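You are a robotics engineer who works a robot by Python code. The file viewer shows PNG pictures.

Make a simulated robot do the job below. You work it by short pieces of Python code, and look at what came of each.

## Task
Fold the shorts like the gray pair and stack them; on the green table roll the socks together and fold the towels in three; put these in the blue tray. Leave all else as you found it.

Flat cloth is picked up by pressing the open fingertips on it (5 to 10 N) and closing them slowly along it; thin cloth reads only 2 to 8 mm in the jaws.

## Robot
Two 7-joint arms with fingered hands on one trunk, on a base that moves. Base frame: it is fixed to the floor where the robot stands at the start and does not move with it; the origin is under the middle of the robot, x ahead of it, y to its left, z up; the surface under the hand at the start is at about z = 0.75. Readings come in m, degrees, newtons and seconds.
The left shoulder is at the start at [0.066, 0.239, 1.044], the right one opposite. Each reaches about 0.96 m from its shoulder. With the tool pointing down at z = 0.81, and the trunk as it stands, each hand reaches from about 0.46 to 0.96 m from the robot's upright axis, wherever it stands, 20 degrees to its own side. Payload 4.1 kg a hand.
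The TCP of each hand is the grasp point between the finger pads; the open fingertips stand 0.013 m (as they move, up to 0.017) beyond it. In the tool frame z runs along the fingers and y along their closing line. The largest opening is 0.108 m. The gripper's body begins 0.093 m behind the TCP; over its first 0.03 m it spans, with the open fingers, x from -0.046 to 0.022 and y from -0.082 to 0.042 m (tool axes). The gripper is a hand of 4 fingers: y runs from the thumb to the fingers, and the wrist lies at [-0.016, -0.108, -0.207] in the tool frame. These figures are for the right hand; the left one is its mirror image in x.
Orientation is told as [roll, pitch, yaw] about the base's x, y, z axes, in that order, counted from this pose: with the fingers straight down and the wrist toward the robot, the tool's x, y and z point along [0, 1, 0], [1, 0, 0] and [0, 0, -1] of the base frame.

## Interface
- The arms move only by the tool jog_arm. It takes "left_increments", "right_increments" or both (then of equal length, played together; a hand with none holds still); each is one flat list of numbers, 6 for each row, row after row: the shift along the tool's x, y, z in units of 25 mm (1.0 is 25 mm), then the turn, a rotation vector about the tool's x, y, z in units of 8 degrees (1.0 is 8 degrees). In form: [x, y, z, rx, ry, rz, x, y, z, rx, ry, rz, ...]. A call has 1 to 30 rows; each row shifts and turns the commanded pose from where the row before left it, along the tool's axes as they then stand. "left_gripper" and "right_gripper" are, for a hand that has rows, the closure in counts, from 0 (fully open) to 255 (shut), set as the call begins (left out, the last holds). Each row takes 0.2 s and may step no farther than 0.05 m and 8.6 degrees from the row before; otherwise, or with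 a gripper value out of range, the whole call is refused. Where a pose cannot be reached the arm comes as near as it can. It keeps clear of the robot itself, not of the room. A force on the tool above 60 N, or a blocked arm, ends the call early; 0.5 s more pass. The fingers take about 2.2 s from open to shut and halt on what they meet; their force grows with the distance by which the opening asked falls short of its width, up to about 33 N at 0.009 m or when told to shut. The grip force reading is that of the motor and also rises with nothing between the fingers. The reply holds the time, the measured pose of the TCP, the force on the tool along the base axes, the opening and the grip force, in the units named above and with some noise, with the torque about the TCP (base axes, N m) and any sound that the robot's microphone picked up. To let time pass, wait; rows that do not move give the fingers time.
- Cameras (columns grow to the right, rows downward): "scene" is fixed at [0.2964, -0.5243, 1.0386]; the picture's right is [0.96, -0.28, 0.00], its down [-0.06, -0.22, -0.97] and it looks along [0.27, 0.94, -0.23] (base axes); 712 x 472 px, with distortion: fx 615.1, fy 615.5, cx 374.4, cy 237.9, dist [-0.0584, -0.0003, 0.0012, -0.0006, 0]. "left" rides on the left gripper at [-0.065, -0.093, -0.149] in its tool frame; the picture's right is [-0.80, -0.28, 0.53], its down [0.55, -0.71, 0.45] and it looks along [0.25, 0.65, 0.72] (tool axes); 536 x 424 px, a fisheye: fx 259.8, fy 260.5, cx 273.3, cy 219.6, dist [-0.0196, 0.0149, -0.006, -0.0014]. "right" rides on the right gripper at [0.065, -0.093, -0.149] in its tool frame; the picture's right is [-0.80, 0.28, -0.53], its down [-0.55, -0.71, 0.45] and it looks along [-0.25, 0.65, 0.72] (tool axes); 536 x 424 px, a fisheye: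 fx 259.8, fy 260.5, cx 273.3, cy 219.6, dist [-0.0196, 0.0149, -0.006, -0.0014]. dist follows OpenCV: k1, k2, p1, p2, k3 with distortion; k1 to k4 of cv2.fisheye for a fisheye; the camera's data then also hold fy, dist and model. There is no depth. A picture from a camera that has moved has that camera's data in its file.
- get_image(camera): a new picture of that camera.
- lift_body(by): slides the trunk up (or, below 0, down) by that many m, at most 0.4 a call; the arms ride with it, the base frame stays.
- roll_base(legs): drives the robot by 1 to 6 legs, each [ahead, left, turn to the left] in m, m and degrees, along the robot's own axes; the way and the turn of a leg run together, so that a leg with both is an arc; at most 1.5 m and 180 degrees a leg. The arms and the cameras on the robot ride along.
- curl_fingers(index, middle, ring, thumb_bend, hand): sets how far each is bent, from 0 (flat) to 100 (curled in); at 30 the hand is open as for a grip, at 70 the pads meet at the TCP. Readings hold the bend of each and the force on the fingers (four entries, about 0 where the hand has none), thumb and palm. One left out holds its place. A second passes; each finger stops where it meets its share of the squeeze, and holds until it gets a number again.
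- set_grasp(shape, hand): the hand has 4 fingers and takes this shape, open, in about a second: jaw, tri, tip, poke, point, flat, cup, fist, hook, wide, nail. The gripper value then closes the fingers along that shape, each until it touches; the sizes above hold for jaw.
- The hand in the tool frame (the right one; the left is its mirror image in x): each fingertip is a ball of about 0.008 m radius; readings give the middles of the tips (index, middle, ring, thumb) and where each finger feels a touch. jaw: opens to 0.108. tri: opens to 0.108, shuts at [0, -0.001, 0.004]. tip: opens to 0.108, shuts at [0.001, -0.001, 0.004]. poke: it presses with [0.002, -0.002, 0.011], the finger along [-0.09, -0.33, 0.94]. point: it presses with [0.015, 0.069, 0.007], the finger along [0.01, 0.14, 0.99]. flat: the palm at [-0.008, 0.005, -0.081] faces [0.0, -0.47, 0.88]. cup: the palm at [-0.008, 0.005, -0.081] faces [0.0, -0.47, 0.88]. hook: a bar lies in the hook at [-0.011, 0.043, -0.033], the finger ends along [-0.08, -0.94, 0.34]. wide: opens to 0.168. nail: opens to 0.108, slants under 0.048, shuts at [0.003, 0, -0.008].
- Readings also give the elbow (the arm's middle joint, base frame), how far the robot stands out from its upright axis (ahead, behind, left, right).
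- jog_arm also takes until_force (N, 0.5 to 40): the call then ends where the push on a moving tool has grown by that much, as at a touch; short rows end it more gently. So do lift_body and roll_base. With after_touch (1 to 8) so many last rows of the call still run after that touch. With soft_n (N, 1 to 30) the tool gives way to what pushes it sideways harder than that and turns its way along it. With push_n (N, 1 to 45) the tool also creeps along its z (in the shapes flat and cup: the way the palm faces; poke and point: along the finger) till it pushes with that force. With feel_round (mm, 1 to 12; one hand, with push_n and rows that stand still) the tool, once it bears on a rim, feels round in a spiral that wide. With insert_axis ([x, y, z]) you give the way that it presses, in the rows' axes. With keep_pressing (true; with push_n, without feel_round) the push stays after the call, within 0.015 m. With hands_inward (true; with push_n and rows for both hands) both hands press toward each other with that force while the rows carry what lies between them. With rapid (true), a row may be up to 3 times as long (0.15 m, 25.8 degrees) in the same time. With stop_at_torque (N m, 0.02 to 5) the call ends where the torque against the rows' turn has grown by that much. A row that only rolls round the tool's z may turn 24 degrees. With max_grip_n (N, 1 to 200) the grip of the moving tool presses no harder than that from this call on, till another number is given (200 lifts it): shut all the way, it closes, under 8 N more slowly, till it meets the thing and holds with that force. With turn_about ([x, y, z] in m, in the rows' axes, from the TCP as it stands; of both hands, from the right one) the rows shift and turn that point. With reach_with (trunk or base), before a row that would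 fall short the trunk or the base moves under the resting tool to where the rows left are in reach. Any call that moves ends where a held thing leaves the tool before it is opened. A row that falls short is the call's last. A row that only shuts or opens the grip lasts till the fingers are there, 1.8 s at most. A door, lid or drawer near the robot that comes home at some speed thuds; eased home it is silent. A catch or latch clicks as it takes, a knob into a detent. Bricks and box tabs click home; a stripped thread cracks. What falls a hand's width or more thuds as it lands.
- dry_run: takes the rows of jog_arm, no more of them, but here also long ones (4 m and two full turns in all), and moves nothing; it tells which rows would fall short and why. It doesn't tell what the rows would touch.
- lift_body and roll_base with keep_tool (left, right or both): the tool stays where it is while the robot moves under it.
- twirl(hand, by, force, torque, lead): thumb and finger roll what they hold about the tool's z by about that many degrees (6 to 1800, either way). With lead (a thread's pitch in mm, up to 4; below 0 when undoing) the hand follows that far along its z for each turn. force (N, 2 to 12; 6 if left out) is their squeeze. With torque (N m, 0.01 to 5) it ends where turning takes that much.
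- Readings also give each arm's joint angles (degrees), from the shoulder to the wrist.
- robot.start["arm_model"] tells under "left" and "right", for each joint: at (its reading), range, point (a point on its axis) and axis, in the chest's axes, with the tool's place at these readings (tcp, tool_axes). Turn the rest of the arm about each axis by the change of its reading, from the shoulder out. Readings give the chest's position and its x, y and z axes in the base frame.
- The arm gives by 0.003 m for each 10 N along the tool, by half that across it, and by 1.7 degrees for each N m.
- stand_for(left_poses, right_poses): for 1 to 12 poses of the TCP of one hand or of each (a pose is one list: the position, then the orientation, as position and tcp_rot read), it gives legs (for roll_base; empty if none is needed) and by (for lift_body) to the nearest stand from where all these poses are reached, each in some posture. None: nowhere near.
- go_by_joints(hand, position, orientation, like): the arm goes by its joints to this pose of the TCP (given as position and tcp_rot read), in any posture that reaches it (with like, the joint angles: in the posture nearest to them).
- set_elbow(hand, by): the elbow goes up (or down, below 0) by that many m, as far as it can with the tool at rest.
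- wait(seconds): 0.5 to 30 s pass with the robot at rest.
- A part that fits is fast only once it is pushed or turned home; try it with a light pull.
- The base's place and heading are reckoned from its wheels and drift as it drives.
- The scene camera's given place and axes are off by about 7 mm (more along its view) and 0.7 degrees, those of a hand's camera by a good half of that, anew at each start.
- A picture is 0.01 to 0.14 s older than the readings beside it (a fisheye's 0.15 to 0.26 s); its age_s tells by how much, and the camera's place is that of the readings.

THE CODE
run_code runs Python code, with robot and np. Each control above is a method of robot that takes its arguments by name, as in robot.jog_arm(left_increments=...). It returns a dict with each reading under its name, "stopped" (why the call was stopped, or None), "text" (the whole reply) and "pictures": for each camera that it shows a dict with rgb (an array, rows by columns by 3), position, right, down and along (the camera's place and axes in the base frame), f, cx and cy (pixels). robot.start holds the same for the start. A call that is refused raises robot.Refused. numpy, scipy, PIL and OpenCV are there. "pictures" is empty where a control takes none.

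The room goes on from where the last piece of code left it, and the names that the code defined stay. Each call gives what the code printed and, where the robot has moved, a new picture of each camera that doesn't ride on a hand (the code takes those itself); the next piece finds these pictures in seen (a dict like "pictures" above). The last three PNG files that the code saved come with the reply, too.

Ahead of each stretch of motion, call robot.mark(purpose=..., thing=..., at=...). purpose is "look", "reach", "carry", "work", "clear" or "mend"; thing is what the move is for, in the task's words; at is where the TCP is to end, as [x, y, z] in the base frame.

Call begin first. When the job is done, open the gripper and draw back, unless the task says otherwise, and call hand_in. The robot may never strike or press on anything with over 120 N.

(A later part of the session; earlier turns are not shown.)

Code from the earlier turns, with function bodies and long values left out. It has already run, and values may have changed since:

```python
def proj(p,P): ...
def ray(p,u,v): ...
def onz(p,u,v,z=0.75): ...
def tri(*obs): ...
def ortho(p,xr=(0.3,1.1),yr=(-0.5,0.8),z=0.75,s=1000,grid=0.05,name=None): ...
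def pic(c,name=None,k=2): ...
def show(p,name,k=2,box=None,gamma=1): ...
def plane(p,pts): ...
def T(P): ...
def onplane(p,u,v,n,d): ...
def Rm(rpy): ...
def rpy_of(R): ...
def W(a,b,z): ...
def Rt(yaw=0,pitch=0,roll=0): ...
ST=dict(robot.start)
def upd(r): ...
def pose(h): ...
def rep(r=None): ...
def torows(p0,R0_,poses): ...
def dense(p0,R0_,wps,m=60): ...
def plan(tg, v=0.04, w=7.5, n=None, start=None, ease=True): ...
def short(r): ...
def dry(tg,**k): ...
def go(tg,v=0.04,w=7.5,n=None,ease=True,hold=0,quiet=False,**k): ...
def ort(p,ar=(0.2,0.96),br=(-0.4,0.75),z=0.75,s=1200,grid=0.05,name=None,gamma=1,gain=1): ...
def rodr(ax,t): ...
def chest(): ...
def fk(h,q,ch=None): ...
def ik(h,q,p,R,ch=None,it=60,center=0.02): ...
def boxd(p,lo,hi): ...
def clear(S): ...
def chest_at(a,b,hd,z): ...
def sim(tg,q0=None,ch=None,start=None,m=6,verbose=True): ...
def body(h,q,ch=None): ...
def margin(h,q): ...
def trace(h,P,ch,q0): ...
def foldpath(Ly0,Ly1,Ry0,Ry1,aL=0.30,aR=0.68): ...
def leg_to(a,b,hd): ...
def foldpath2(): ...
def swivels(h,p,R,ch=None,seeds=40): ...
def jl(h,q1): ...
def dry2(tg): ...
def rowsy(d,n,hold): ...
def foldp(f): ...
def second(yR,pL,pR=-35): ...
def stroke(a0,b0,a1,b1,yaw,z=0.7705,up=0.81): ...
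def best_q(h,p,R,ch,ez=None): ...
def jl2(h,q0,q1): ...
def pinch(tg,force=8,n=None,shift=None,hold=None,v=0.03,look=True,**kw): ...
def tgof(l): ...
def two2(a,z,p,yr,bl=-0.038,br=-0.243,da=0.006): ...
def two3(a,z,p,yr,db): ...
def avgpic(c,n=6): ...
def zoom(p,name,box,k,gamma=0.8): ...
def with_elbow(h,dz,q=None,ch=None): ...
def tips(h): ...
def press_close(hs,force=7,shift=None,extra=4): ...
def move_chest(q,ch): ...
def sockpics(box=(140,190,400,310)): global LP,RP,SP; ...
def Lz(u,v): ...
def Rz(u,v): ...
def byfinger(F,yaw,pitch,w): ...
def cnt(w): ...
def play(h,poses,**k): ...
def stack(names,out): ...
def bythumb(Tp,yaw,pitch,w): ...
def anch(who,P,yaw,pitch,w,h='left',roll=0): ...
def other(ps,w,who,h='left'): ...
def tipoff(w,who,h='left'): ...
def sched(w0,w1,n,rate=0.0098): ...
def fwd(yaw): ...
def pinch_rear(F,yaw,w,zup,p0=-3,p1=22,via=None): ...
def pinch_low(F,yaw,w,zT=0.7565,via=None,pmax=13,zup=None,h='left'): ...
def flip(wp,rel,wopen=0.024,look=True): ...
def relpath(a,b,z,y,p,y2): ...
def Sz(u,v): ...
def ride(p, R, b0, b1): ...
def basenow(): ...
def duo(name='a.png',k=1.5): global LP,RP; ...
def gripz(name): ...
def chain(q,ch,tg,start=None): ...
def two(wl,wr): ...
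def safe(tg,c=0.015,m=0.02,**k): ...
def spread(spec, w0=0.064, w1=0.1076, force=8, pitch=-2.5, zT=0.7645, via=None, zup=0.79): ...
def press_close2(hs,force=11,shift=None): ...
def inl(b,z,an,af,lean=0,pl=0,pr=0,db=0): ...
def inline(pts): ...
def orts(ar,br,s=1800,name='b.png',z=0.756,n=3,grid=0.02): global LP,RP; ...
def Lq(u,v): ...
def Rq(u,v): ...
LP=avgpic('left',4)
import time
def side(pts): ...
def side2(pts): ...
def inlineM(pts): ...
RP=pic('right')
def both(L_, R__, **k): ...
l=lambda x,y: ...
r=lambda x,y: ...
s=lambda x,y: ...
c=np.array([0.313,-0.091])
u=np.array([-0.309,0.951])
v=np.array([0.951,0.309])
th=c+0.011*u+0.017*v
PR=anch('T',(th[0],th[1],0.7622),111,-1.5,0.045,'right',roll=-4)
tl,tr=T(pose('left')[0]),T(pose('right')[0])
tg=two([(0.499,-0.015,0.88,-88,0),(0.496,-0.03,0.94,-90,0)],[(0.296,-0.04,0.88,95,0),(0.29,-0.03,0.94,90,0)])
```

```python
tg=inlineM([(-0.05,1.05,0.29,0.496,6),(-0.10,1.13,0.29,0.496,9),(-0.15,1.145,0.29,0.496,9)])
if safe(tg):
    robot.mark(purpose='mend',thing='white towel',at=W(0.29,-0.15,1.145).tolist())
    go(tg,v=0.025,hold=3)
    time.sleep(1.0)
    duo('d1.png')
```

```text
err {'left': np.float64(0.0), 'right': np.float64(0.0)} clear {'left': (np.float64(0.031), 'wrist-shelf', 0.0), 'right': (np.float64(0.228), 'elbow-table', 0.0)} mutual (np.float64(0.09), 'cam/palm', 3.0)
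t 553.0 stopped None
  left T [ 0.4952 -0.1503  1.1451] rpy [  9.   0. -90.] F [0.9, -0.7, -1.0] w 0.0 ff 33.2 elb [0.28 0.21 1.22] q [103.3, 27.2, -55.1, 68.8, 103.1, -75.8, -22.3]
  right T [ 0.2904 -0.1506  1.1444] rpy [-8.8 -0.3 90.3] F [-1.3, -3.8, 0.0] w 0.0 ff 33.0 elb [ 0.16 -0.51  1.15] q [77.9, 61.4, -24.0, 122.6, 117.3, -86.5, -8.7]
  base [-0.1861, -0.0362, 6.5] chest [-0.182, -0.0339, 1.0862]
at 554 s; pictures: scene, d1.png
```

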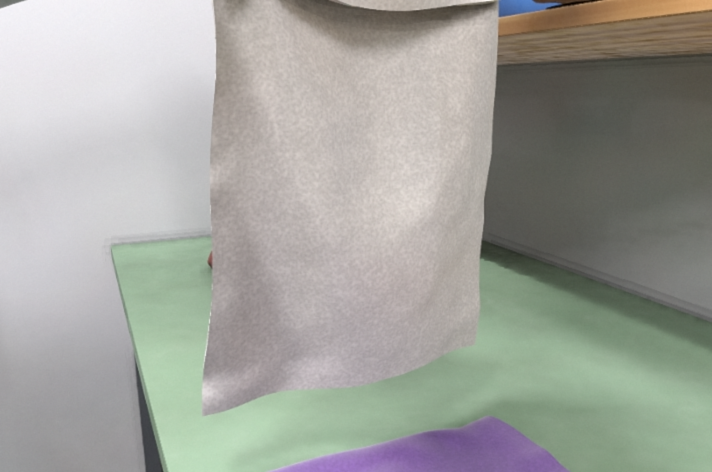

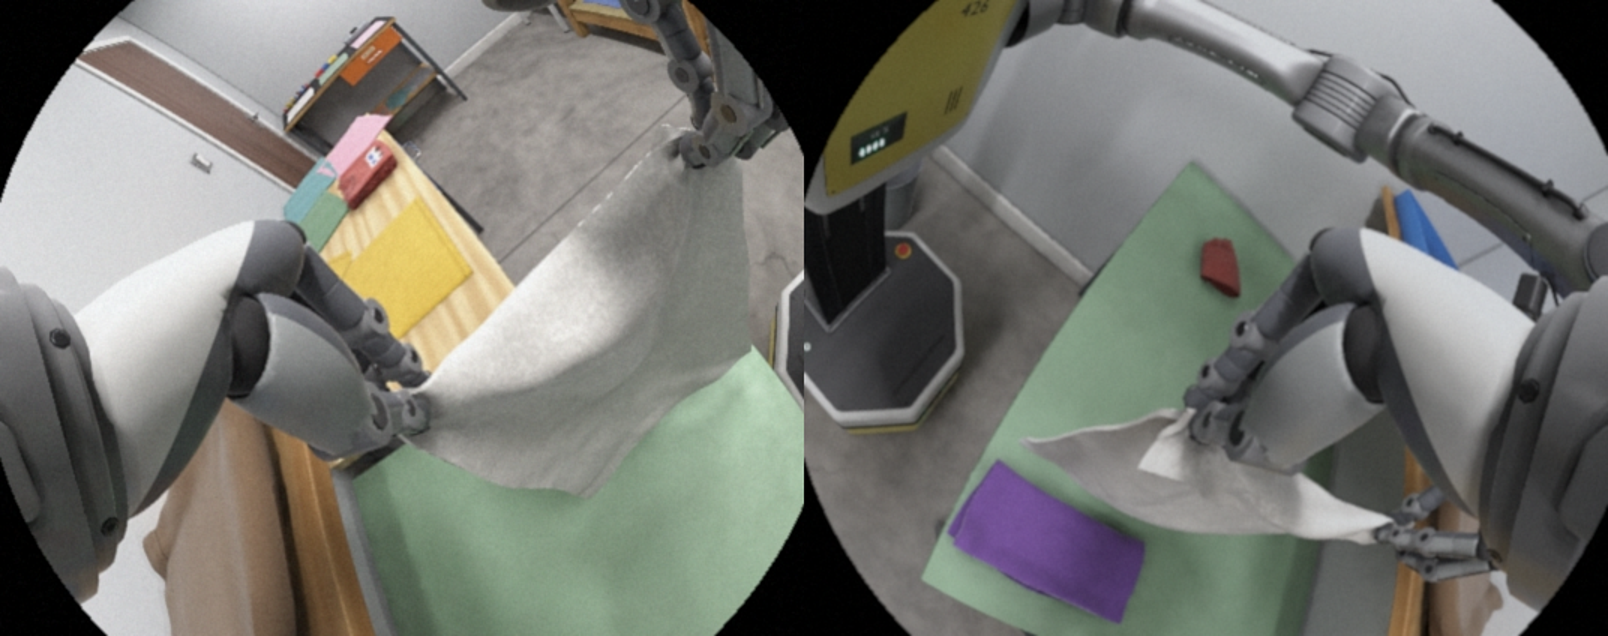

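```python
S=pic('scene')
for nm,obs in [('near',[(S,203,414),(RP,(1021-804)/1.5,440/1.5),(LP,751/1.5,348/1.5)]),('far',[(S,476,345),(LP,588/1.5,498/1.5)]),('lip near',[(RP,(1139-804)/1.5,469/1.5),(LP,661/1.5,127/1.5)])]:
    X,e=tri(*obs);print(nm,np.round(T(X),4),e)
zoom(RP,'z2.png',(120,240,420,400),5,1.0)
zoom(S,'z3.png',(150,0,560,460),2,1.0)
```

```text
near [ 0.2656 -0.1365  0.8103] [array([-5.5, -3.4]), array([-1.4,  1.8]), array([-0.8,  2.7])]
far [ 0.5248 -0.1152  0.807 ] [array([-2.3,  0.6]), array([-1.2,  0.1])]
lip near [ 0.2888 -0.1948  1.1201] [array([ 7. , 16.2]), array([13.8, -0.6])]
at 556 s; pictures: z2.png, z3.png
```

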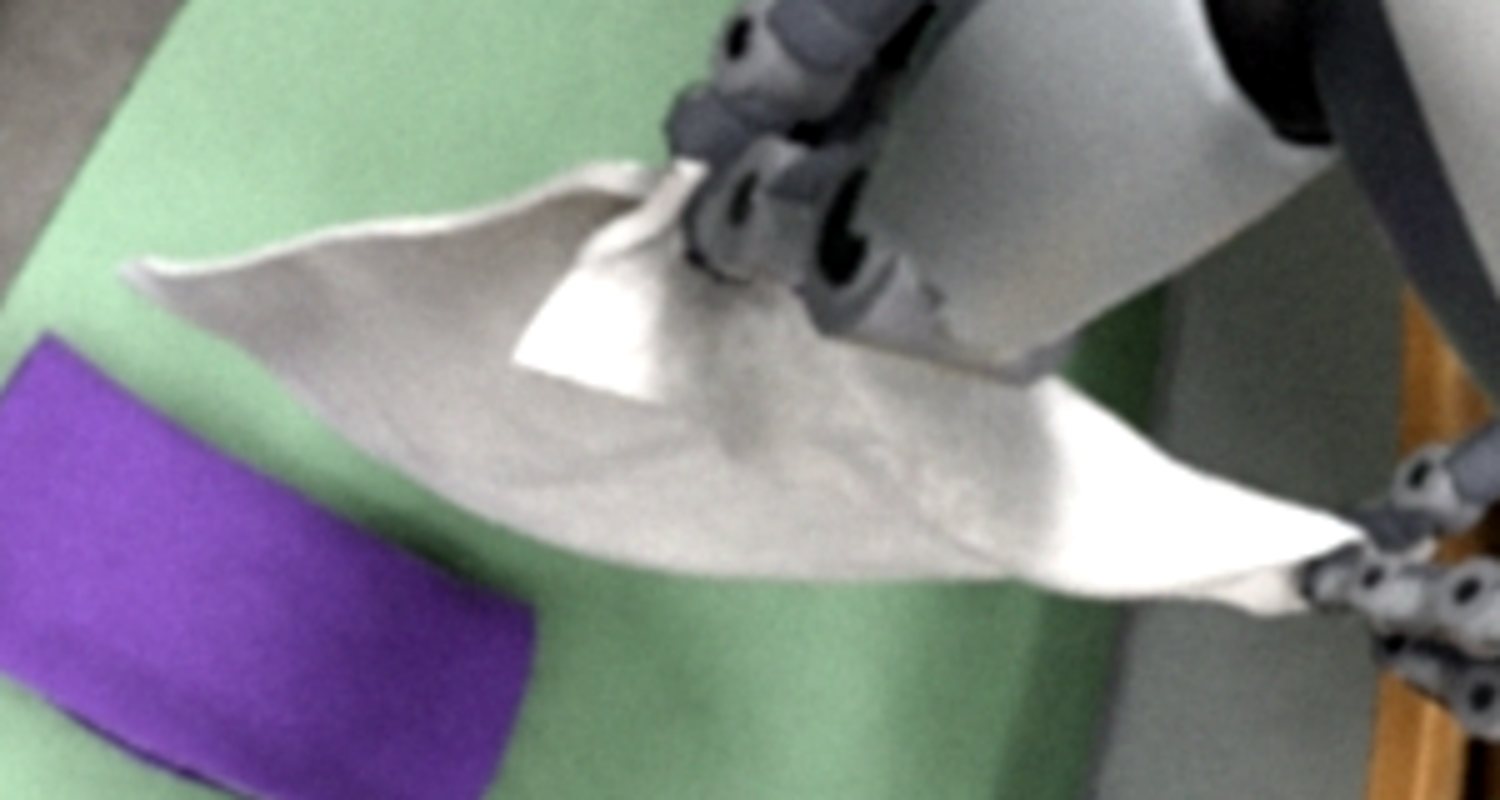

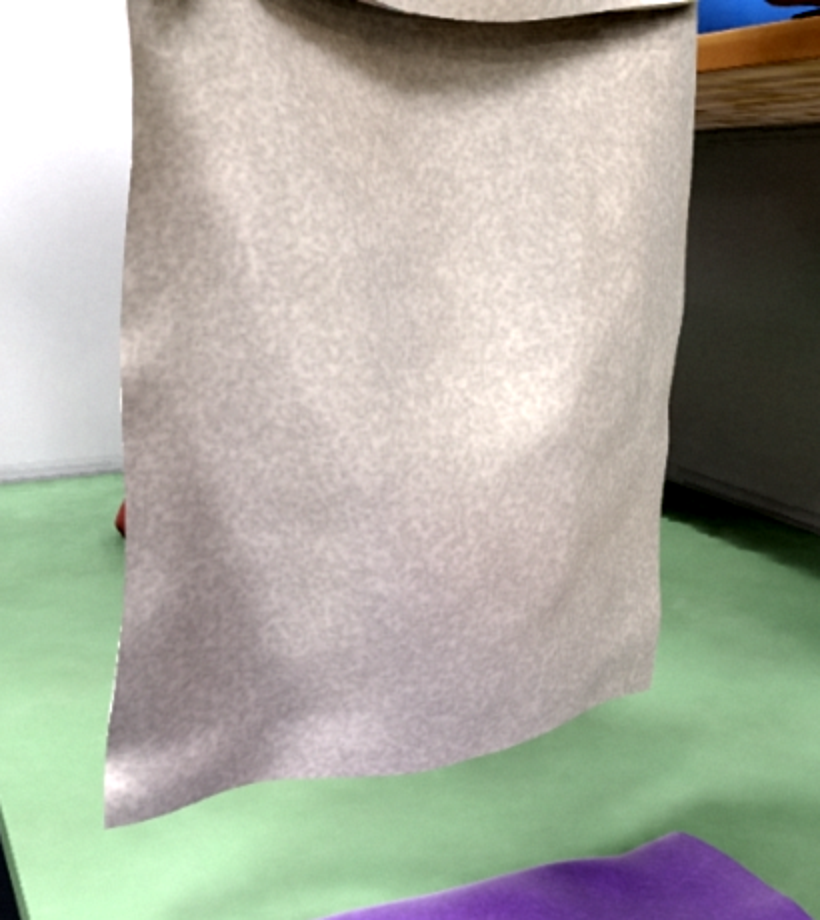

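```python
tg=inlineM([(-0.16,1.11,0.29,0.496,9),(-0.137,1.089,0.29,0.496,8),(-0.087,1.058,0.29,0.496,7),(-0.017,0.992,0.29,0.496,5),(0.053,0.927,0.29,0.496,3),(0.11,0.895,0.29,0.496,2)])
if safe(tg):
    robot.mark(purpose='work',thing='white towel',at=W(0.29,0.11,0.895).tolist())
    go(tg,v=0.022)
    duo('d1.png');orts((0.22,0.58),(-0.22,0.2),2000,'o1.png',0.756)
```

```text
err {'left': np.float64(0.0), 'right': np.float64(0.0)} clear {'left': (np.float64(0.036), 'wrist-shelf', 5.3), 'right': (np.float64(0.194), 'palm-table', 6.0)} mutual (np.float64(0.089), 'cam/palm', 0.0)
t 560.7 stopped None
  left T [0.4967 0.1099 0.8943] rpy [  2.2   0.1 -90. ] F [0.5, -2.5, -0.2] w 0.0 ff 33.2 elb [0.23 0.43 1.08] q [70.7, 53.5, -55.4, 93.1, 105.7, -68.1, -38.0]
  right T [0.2915 0.1097 0.8947] rpy [-2.4  0.  90. ] F [-0.3, -1.9, 0.9] w 0.0 ff 33.3 elb [ 0.25 -0.32  1.  ] q [70.1, 25.7, -57.7, 119.8, 73.1, -71.6, 8.4]
  base [-0.1861, -0.0362, 6.5] chest [-0.1821, -0.0317, 1.0865]
at 561 s; pictures: scene, d1.png, o1.png
```

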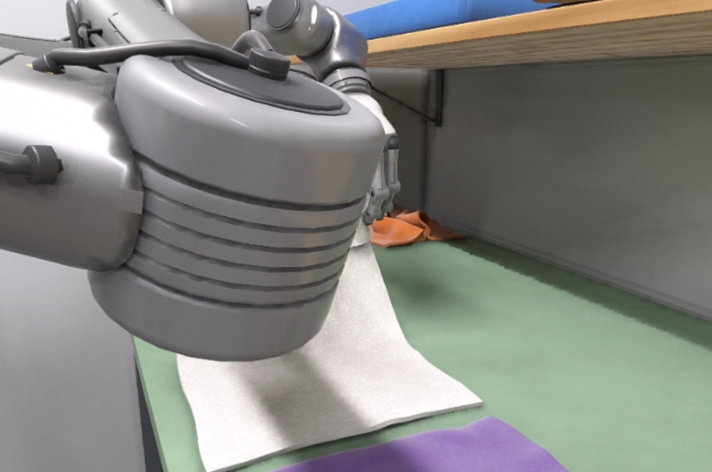

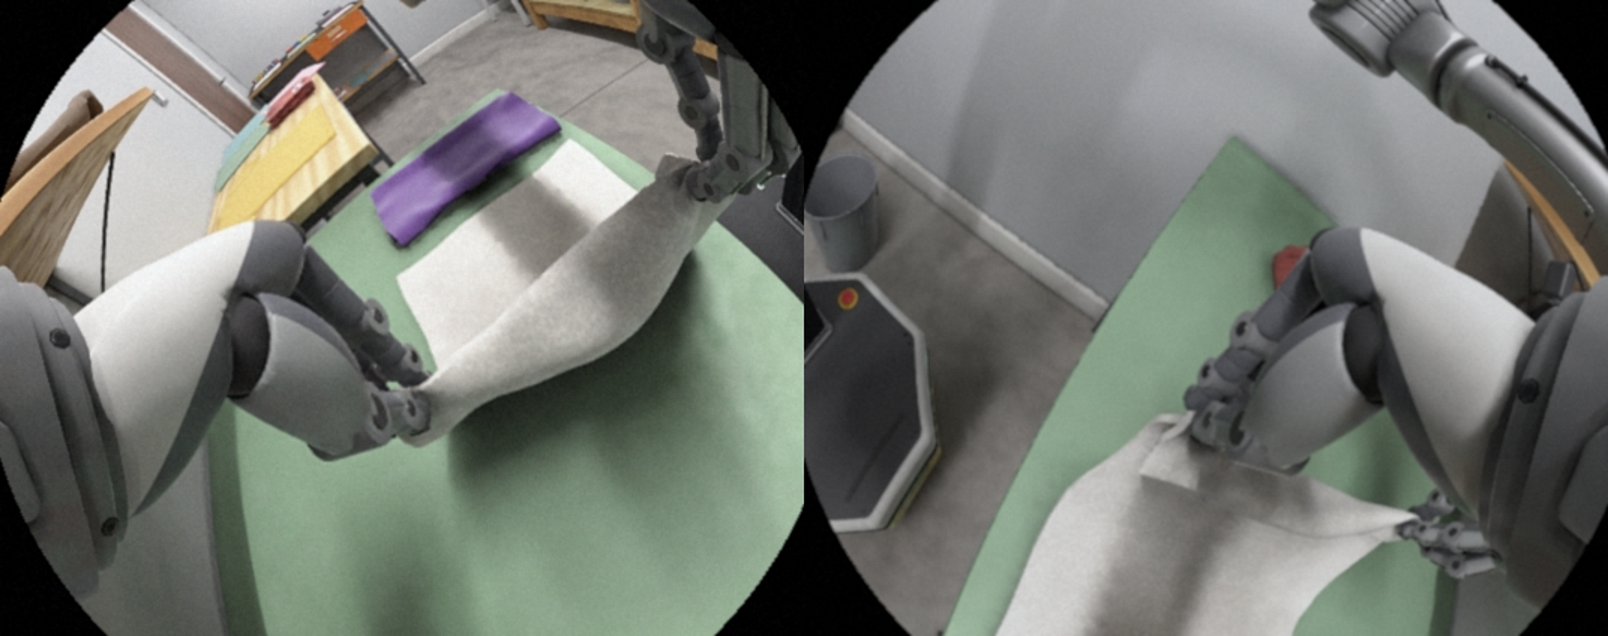

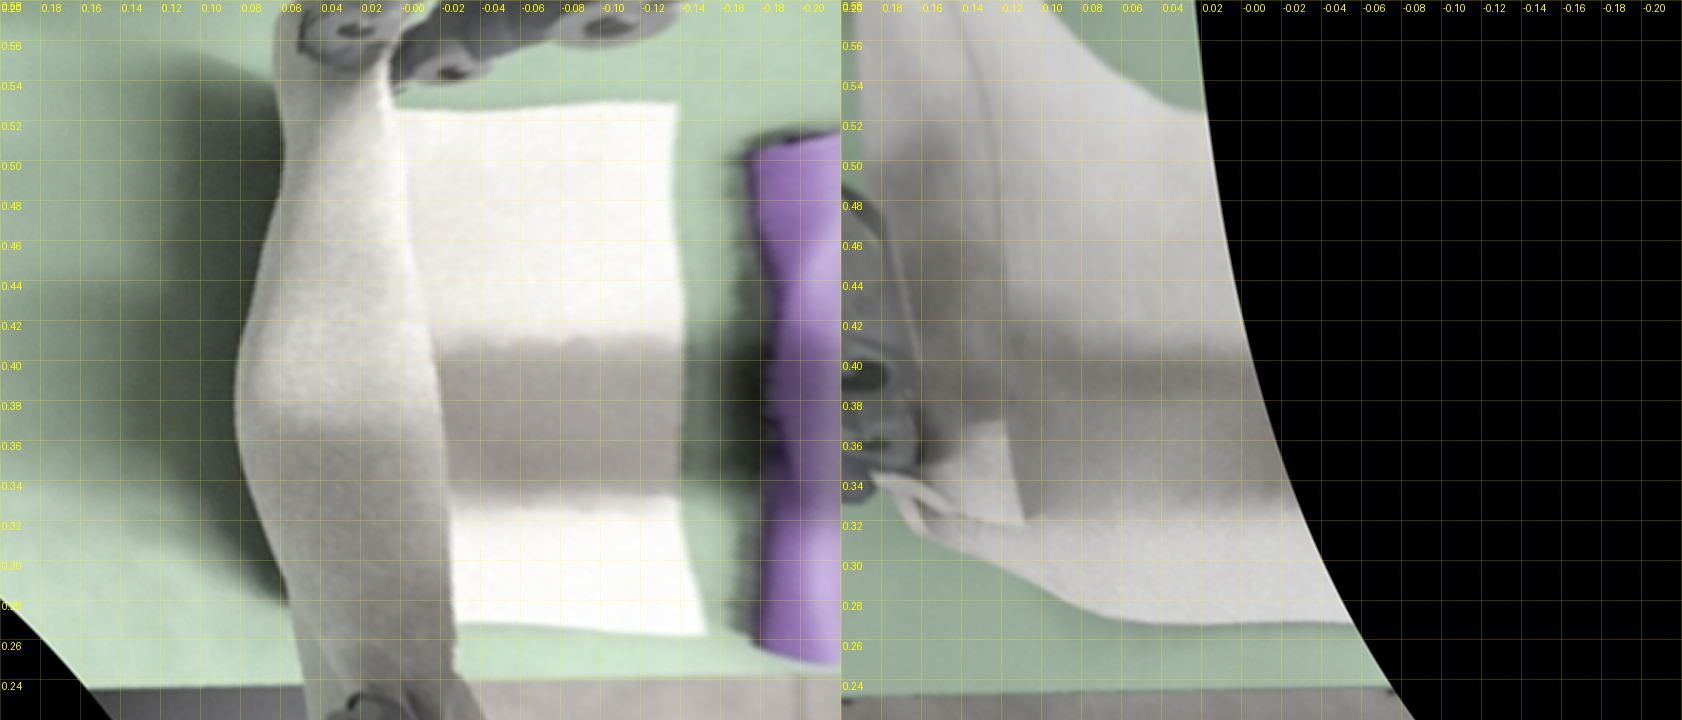

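```python
tg=inlineM([(0.116,0.872,0.29,0.497,1),(0.105,0.85,0.291,0.498,0),(0.072,0.838,0.292,0.499,0),(0.035,0.82,0.293,0.5,0),(0.018,0.802,0.293,0.5,0),(0.024,0.786,0.293,0.5,0),(0.035,0.773,0.293,0.5,0)])
if safe(tg):
    robot.mark(purpose='work',thing='white towel',at=W(0.293,0.035,0.773).tolist())
    go(tg,v=0.014)
    duo('d1.png');orts((0.22,0.58),(-0.22,0.2),2000,'o1.png',0.758)
```

```text
err {'left': np.float64(0.0), 'right': np.float64(0.0)} clear {'left': (np.float64(0.034), 'wrist-shelf', 1.0), 'right': (np.float64(0.072), 'palm-table', 7.0)} mutual (np.float64(0.098), 'cam/palm', 0.0)
t 564.2 stopped None
  left T [0.4993 0.0334 0.7742] rpy [  0.1  -0.1 -89.9] F [-0.5, -1.7, 2.6] w 0.0 ff 32.9 elb [0.26 0.37 1.01] q [66.1, 40.9, -62.0, 85.4, 98.0, -60.0, -38.3]
  right T [0.2917 0.0339 0.7747] rpy [ 0.2  0.4 89.9] F [1.7, -2.9, 5.1] w 0.0 ff 32.9 elb [ 0.2  -0.39  0.93] q [56.0, 33.5, -62.7, 121.0, 68.5, -65.1, -2.2]
  base [-0.1861, -0.0362, 6.5] chest [-0.1826, -0.0327, 1.0871]
at 564 s; pictures: scene, d1.png, o1.png
```

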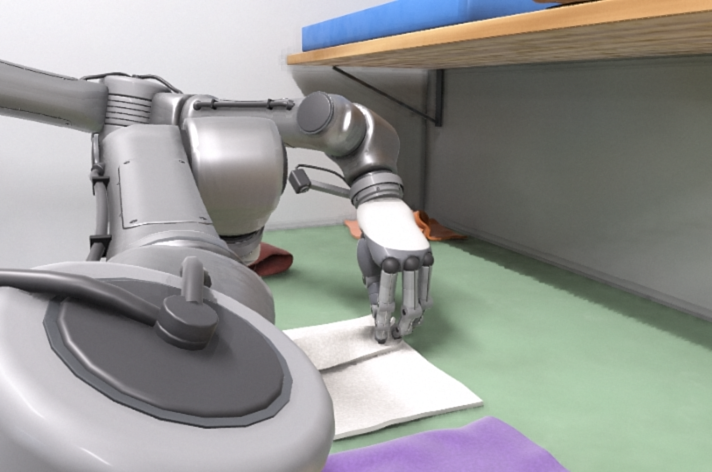

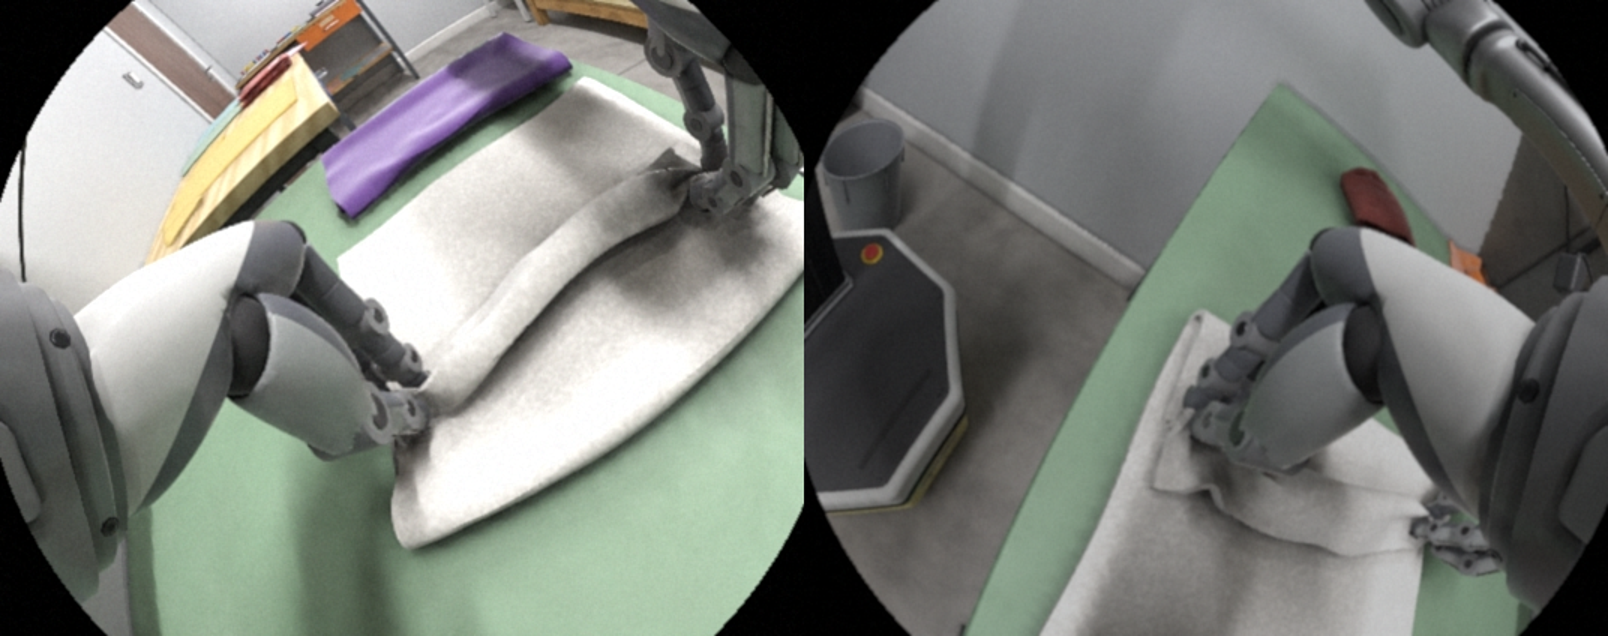

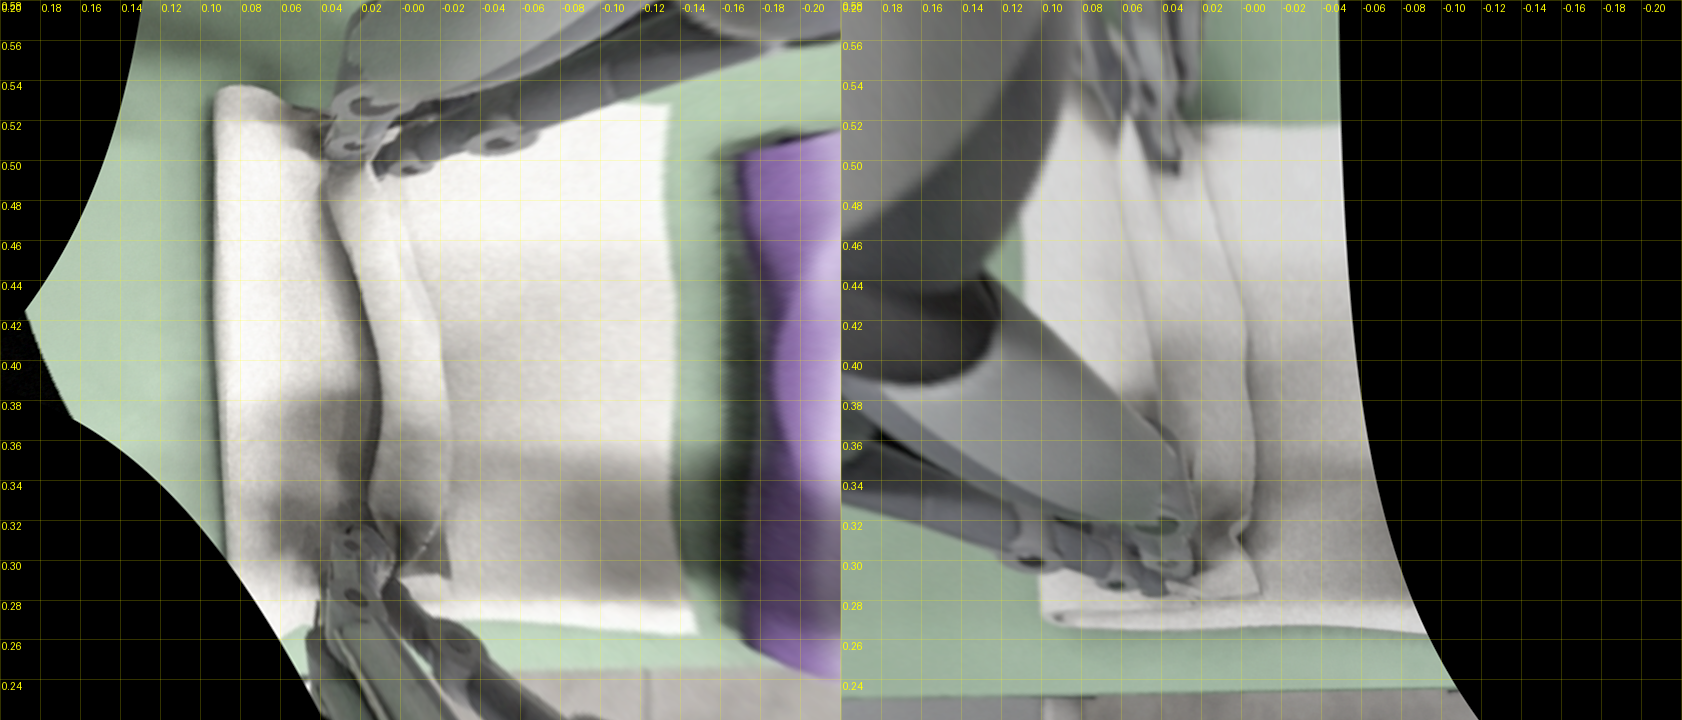

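```python
tg=inlineM([(0.04,0.792,0.288,0.5,0),(0.056,0.794,0.285,0.501,0),(0.066,0.774,0.284,0.501,0)])
go(tg,v=0.013,quiet=True)
orts((0.22,0.58),(-0.22,0.2),2000,'o0.png',0.758)
```

```text
at 566 s; pictures: scene, o0.png
```

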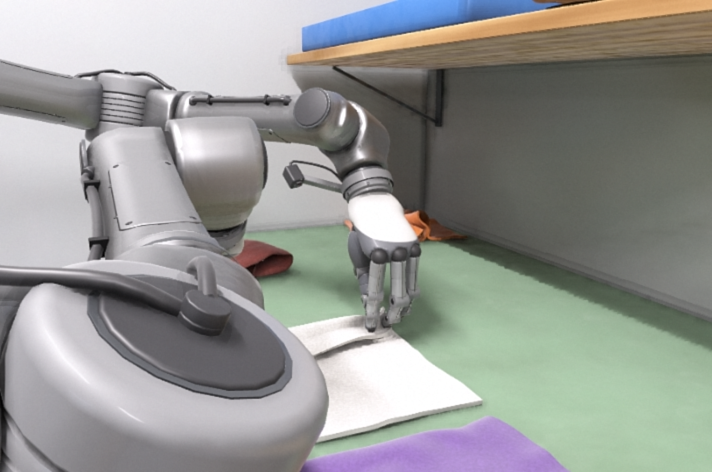

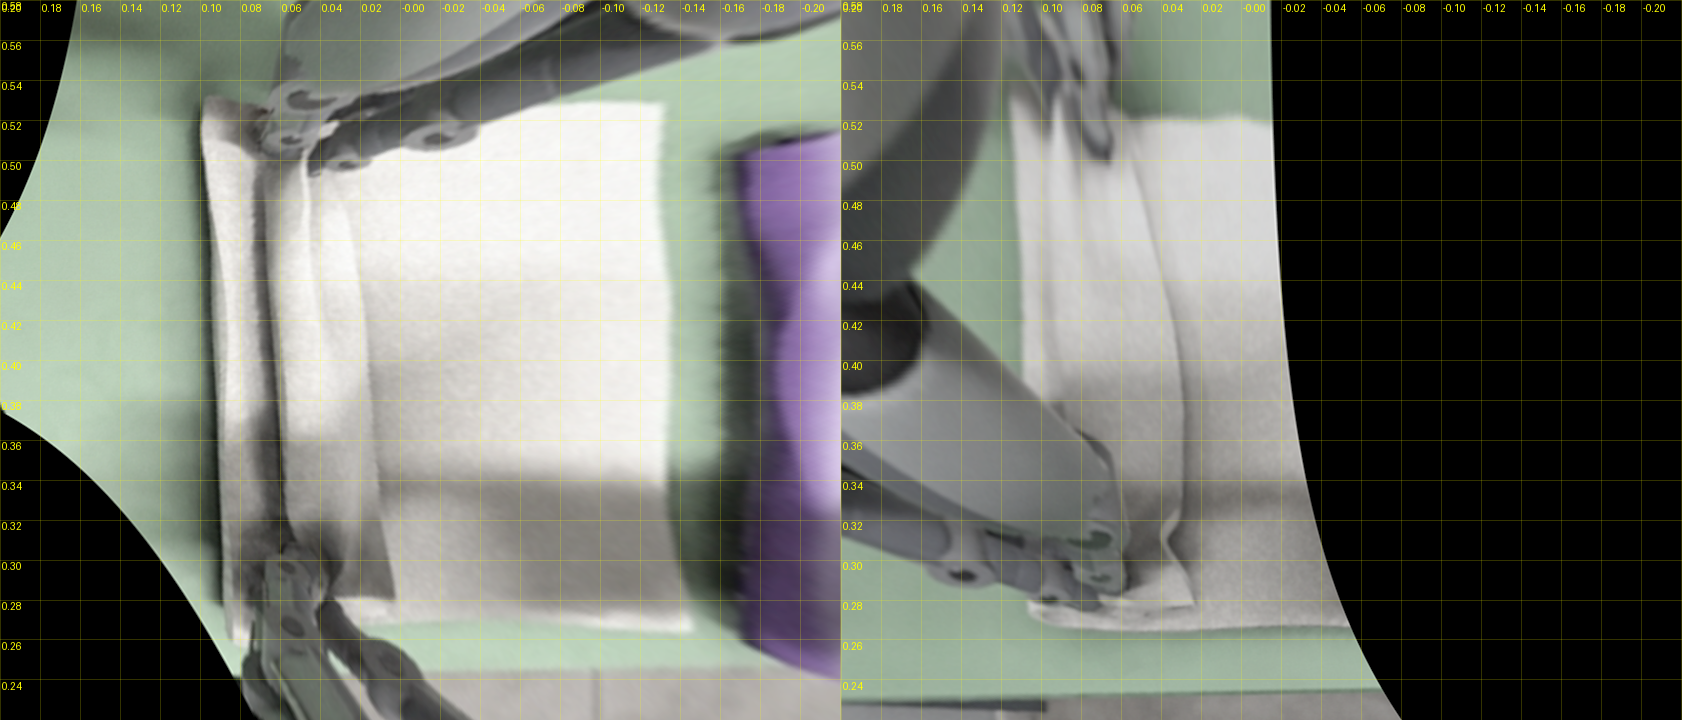

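```python
robot.mark(purpose='mend',thing='white towel',at=W(0.285,0.032,0.773).tolist())
tg=inlineM([(0.075,0.82,0.284,0.5,0),(0.10,0.862,0.284,0.5,0),(0.128,0.865,0.284,0.5,0),(0.132,0.838,0.284,0.5,0)])
if safe(tg):
    go(tg,v=0.016,quiet=True)
    orts((0.22,0.58),(-0.22,0.2),2000,'o0.png',0.758)
    tg=inlineM([(0.095,0.832,0.284,0.5,0),(0.05,0.82,0.284,0.5,0),(0.022,0.802,0.284,0.5,0),(0.025,0.786,0.284,0.5,0),(0.033,0.774,0.284,0.5,0)])
    go(tg,v=0.014)
    duo('d1.png');orts((0.22,0.58),(-0.22,0.2),2000,'o1.png',0.758)
```

```text
err {'left': np.float64(0.0), 'right': np.float64(0.0)} clear {'left': (np.float64(0.03), 'wrist-shelf', 2.0), 'right': (np.float64(0.077), 'palm-table', 0.0)} mutual (np.float64(0.11), 'cam/palm', 4.0)
t 572.2 stopped None
  left T [0.4998 0.0322 0.7747] rpy [  0.1   0.  -89.7] F [0.6, -1.7, 0.9] w 0.0 ff 32.7 elb [0.26 0.37 1.01] q [66.4, 40.8, -62.1, 85.5, 97.7, -60.0, -37.7]
  right T [0.2832 0.0321 0.7749] rpy [ 0.1  0.1 90. ] F [2.8, -1.8, 3.2] w 0.0 ff 33.2 elb [ 0.19 -0.4   0.93] q [55.5, 34.1, -62.8, 122.8, 67.8, -65.0, -1.3]
  base [-0.1861, -0.0362, 6.5] chest [-0.1825, -0.0324, 1.0855]
at 572 s; pictures: scene, o0.png, d1.png, o1.png
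```

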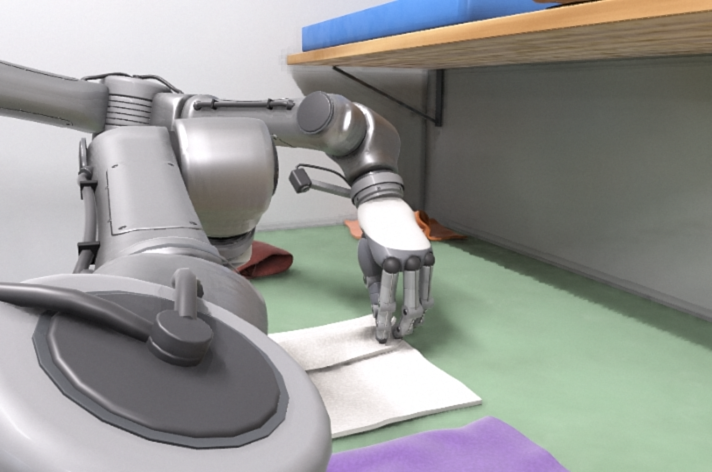

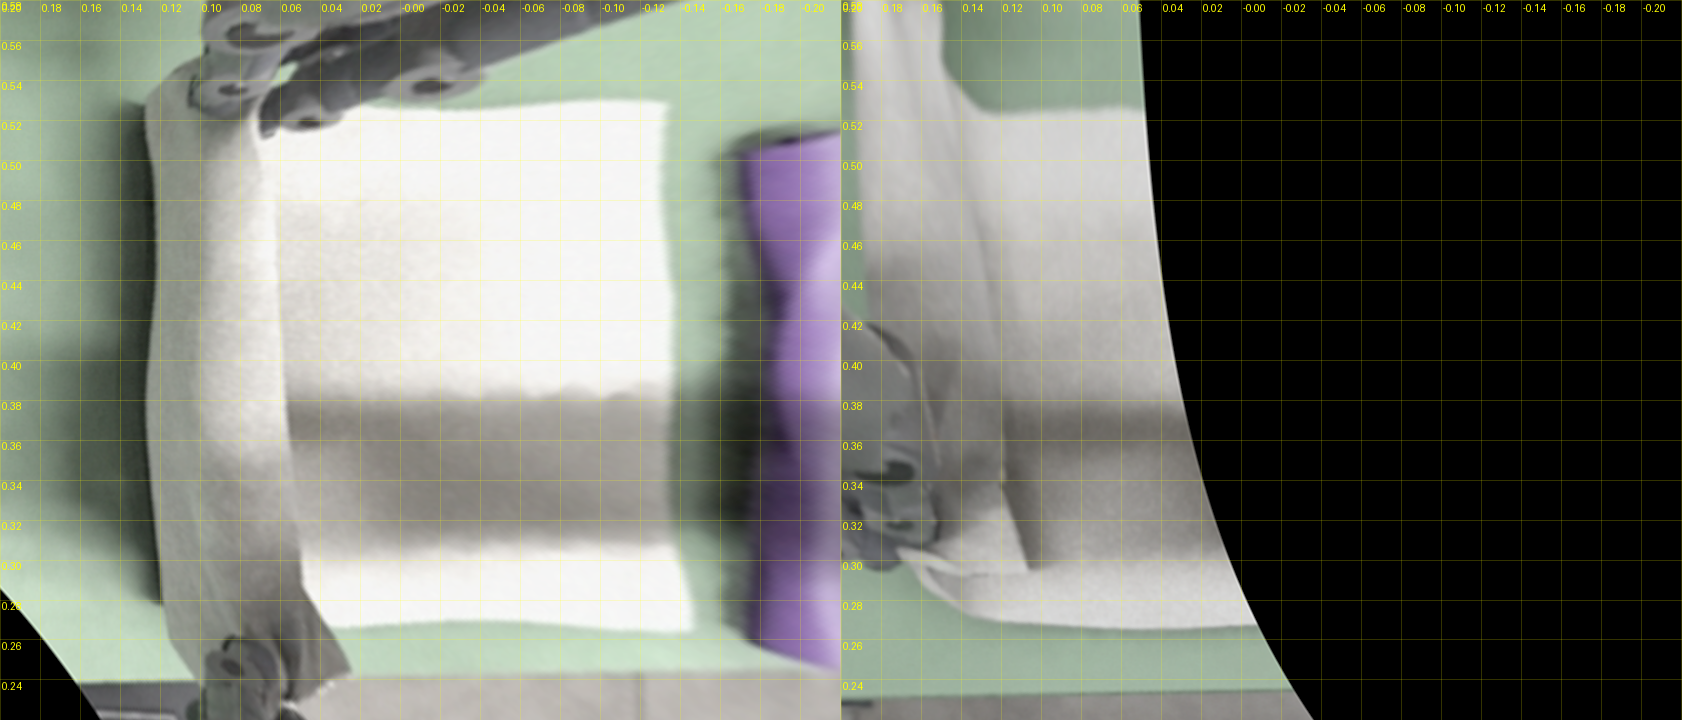

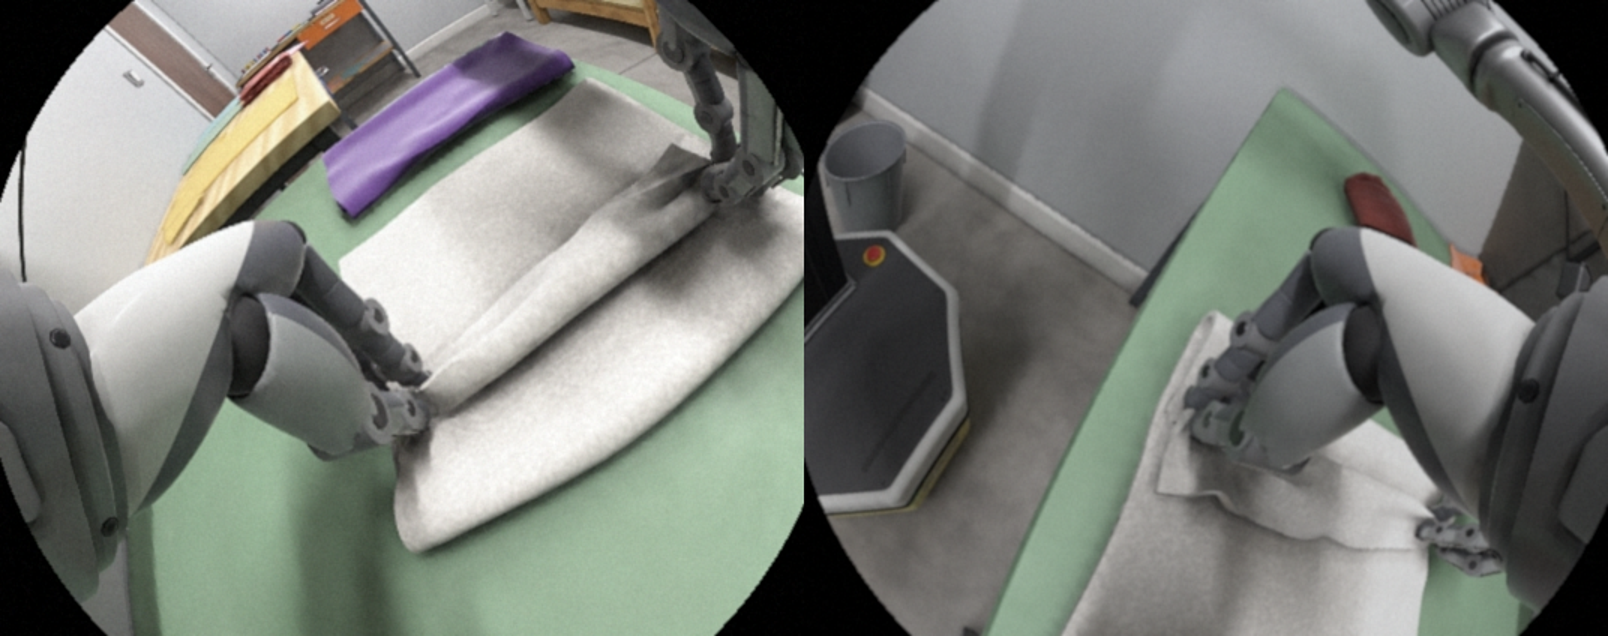

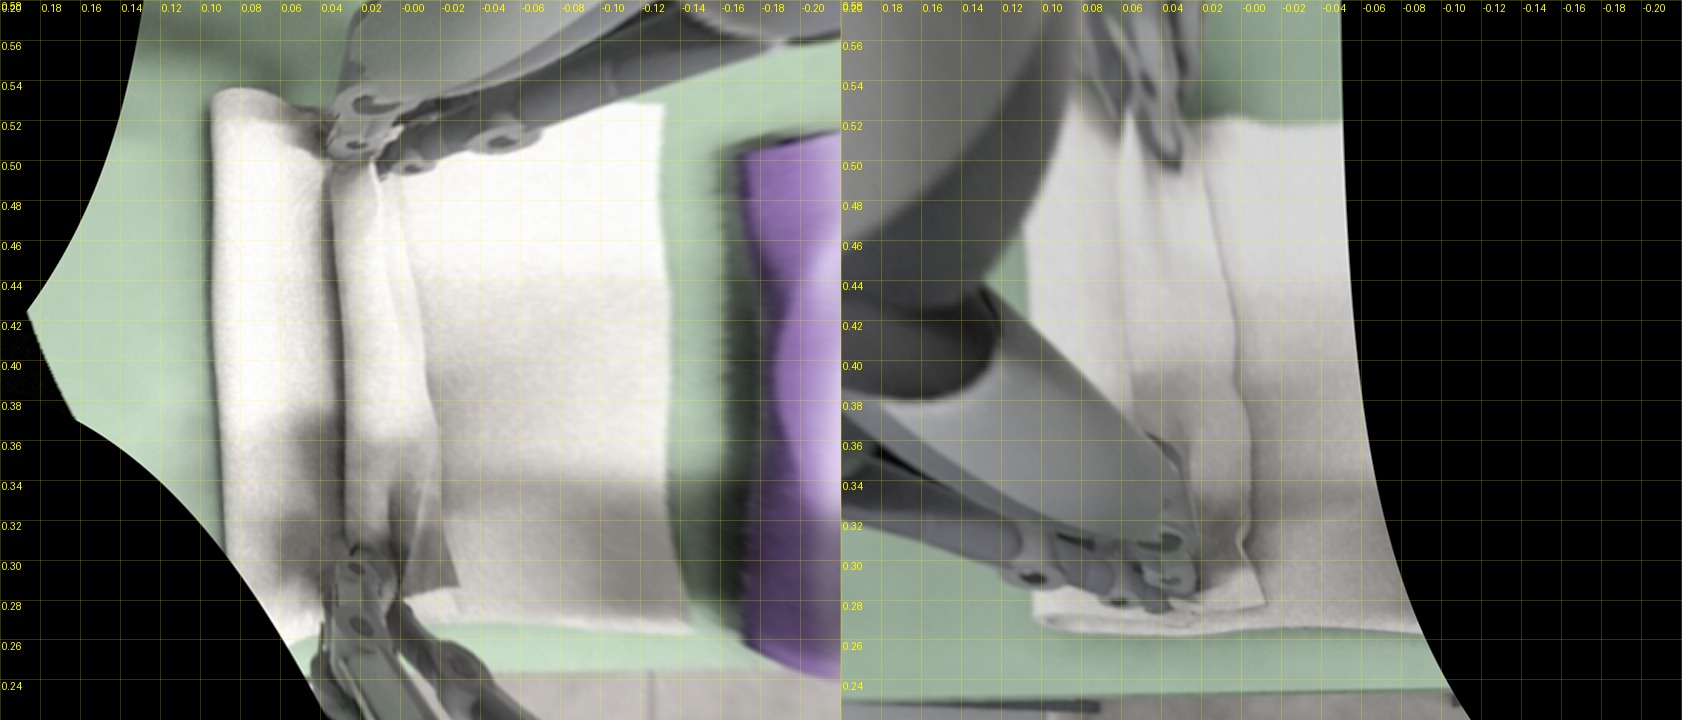

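```python
tg=inlineM([(0.055,0.81,0.284,0.5,0),(0.10,0.845,0.284,0.5,0),(0.137,0.845,0.284,0.5,0),(0.138,0.826,0.284,0.5,0),(0.105,0.823,0.284,0.5,0),(0.078,0.813,0.284,0.5,0),(0.059,0.796,0.284,0.5,0),(0.051,0.774,0.284,0.5,0)])
if safe(tg):
    go(tg,v=0.015)
    duo('d1.png');orts((0.22,0.58),(-0.22,0.2),2000,'o1.png',0.758)
```

```text
err {'left': np.float64(0.0), 'right': np.float64(0.0)} clear {'left': (np.float64(0.037), 'wrist-shelf', 2.0), 'right': (np.float64(0.073), 'palm-table', 8.0)} mutual (np.float64(0.109), 'cam/palm', 0.0)
t 577.3 stopped None
  left T [0.5003 0.0526 0.7727] rpy [  0.    0.  -90.2] F [0.4, -1.3, 0.7] w 0.0 ff 33.4 elb [0.25 0.38 1.01] q [65.9, 42.8, -62.1, 85.7, 99.7, -60.3, -40.3]
  right T [0.2842 0.0521 0.7731] rpy [ 0.  -0.3 90.1] F [0.6, -3.2, 3.7] w 0.0 ff 33.1 elb [ 0.2  -0.38  0.93] q [56.5, 31.6, -64.0, 121.1, 66.5, -64.4, -0.1]
  base [-0.1861, -0.0362, 6.5] chest [-0.1824, -0.0322, 1.0854]
at 577 s; pictures: scene, d1.png, o1.png
```

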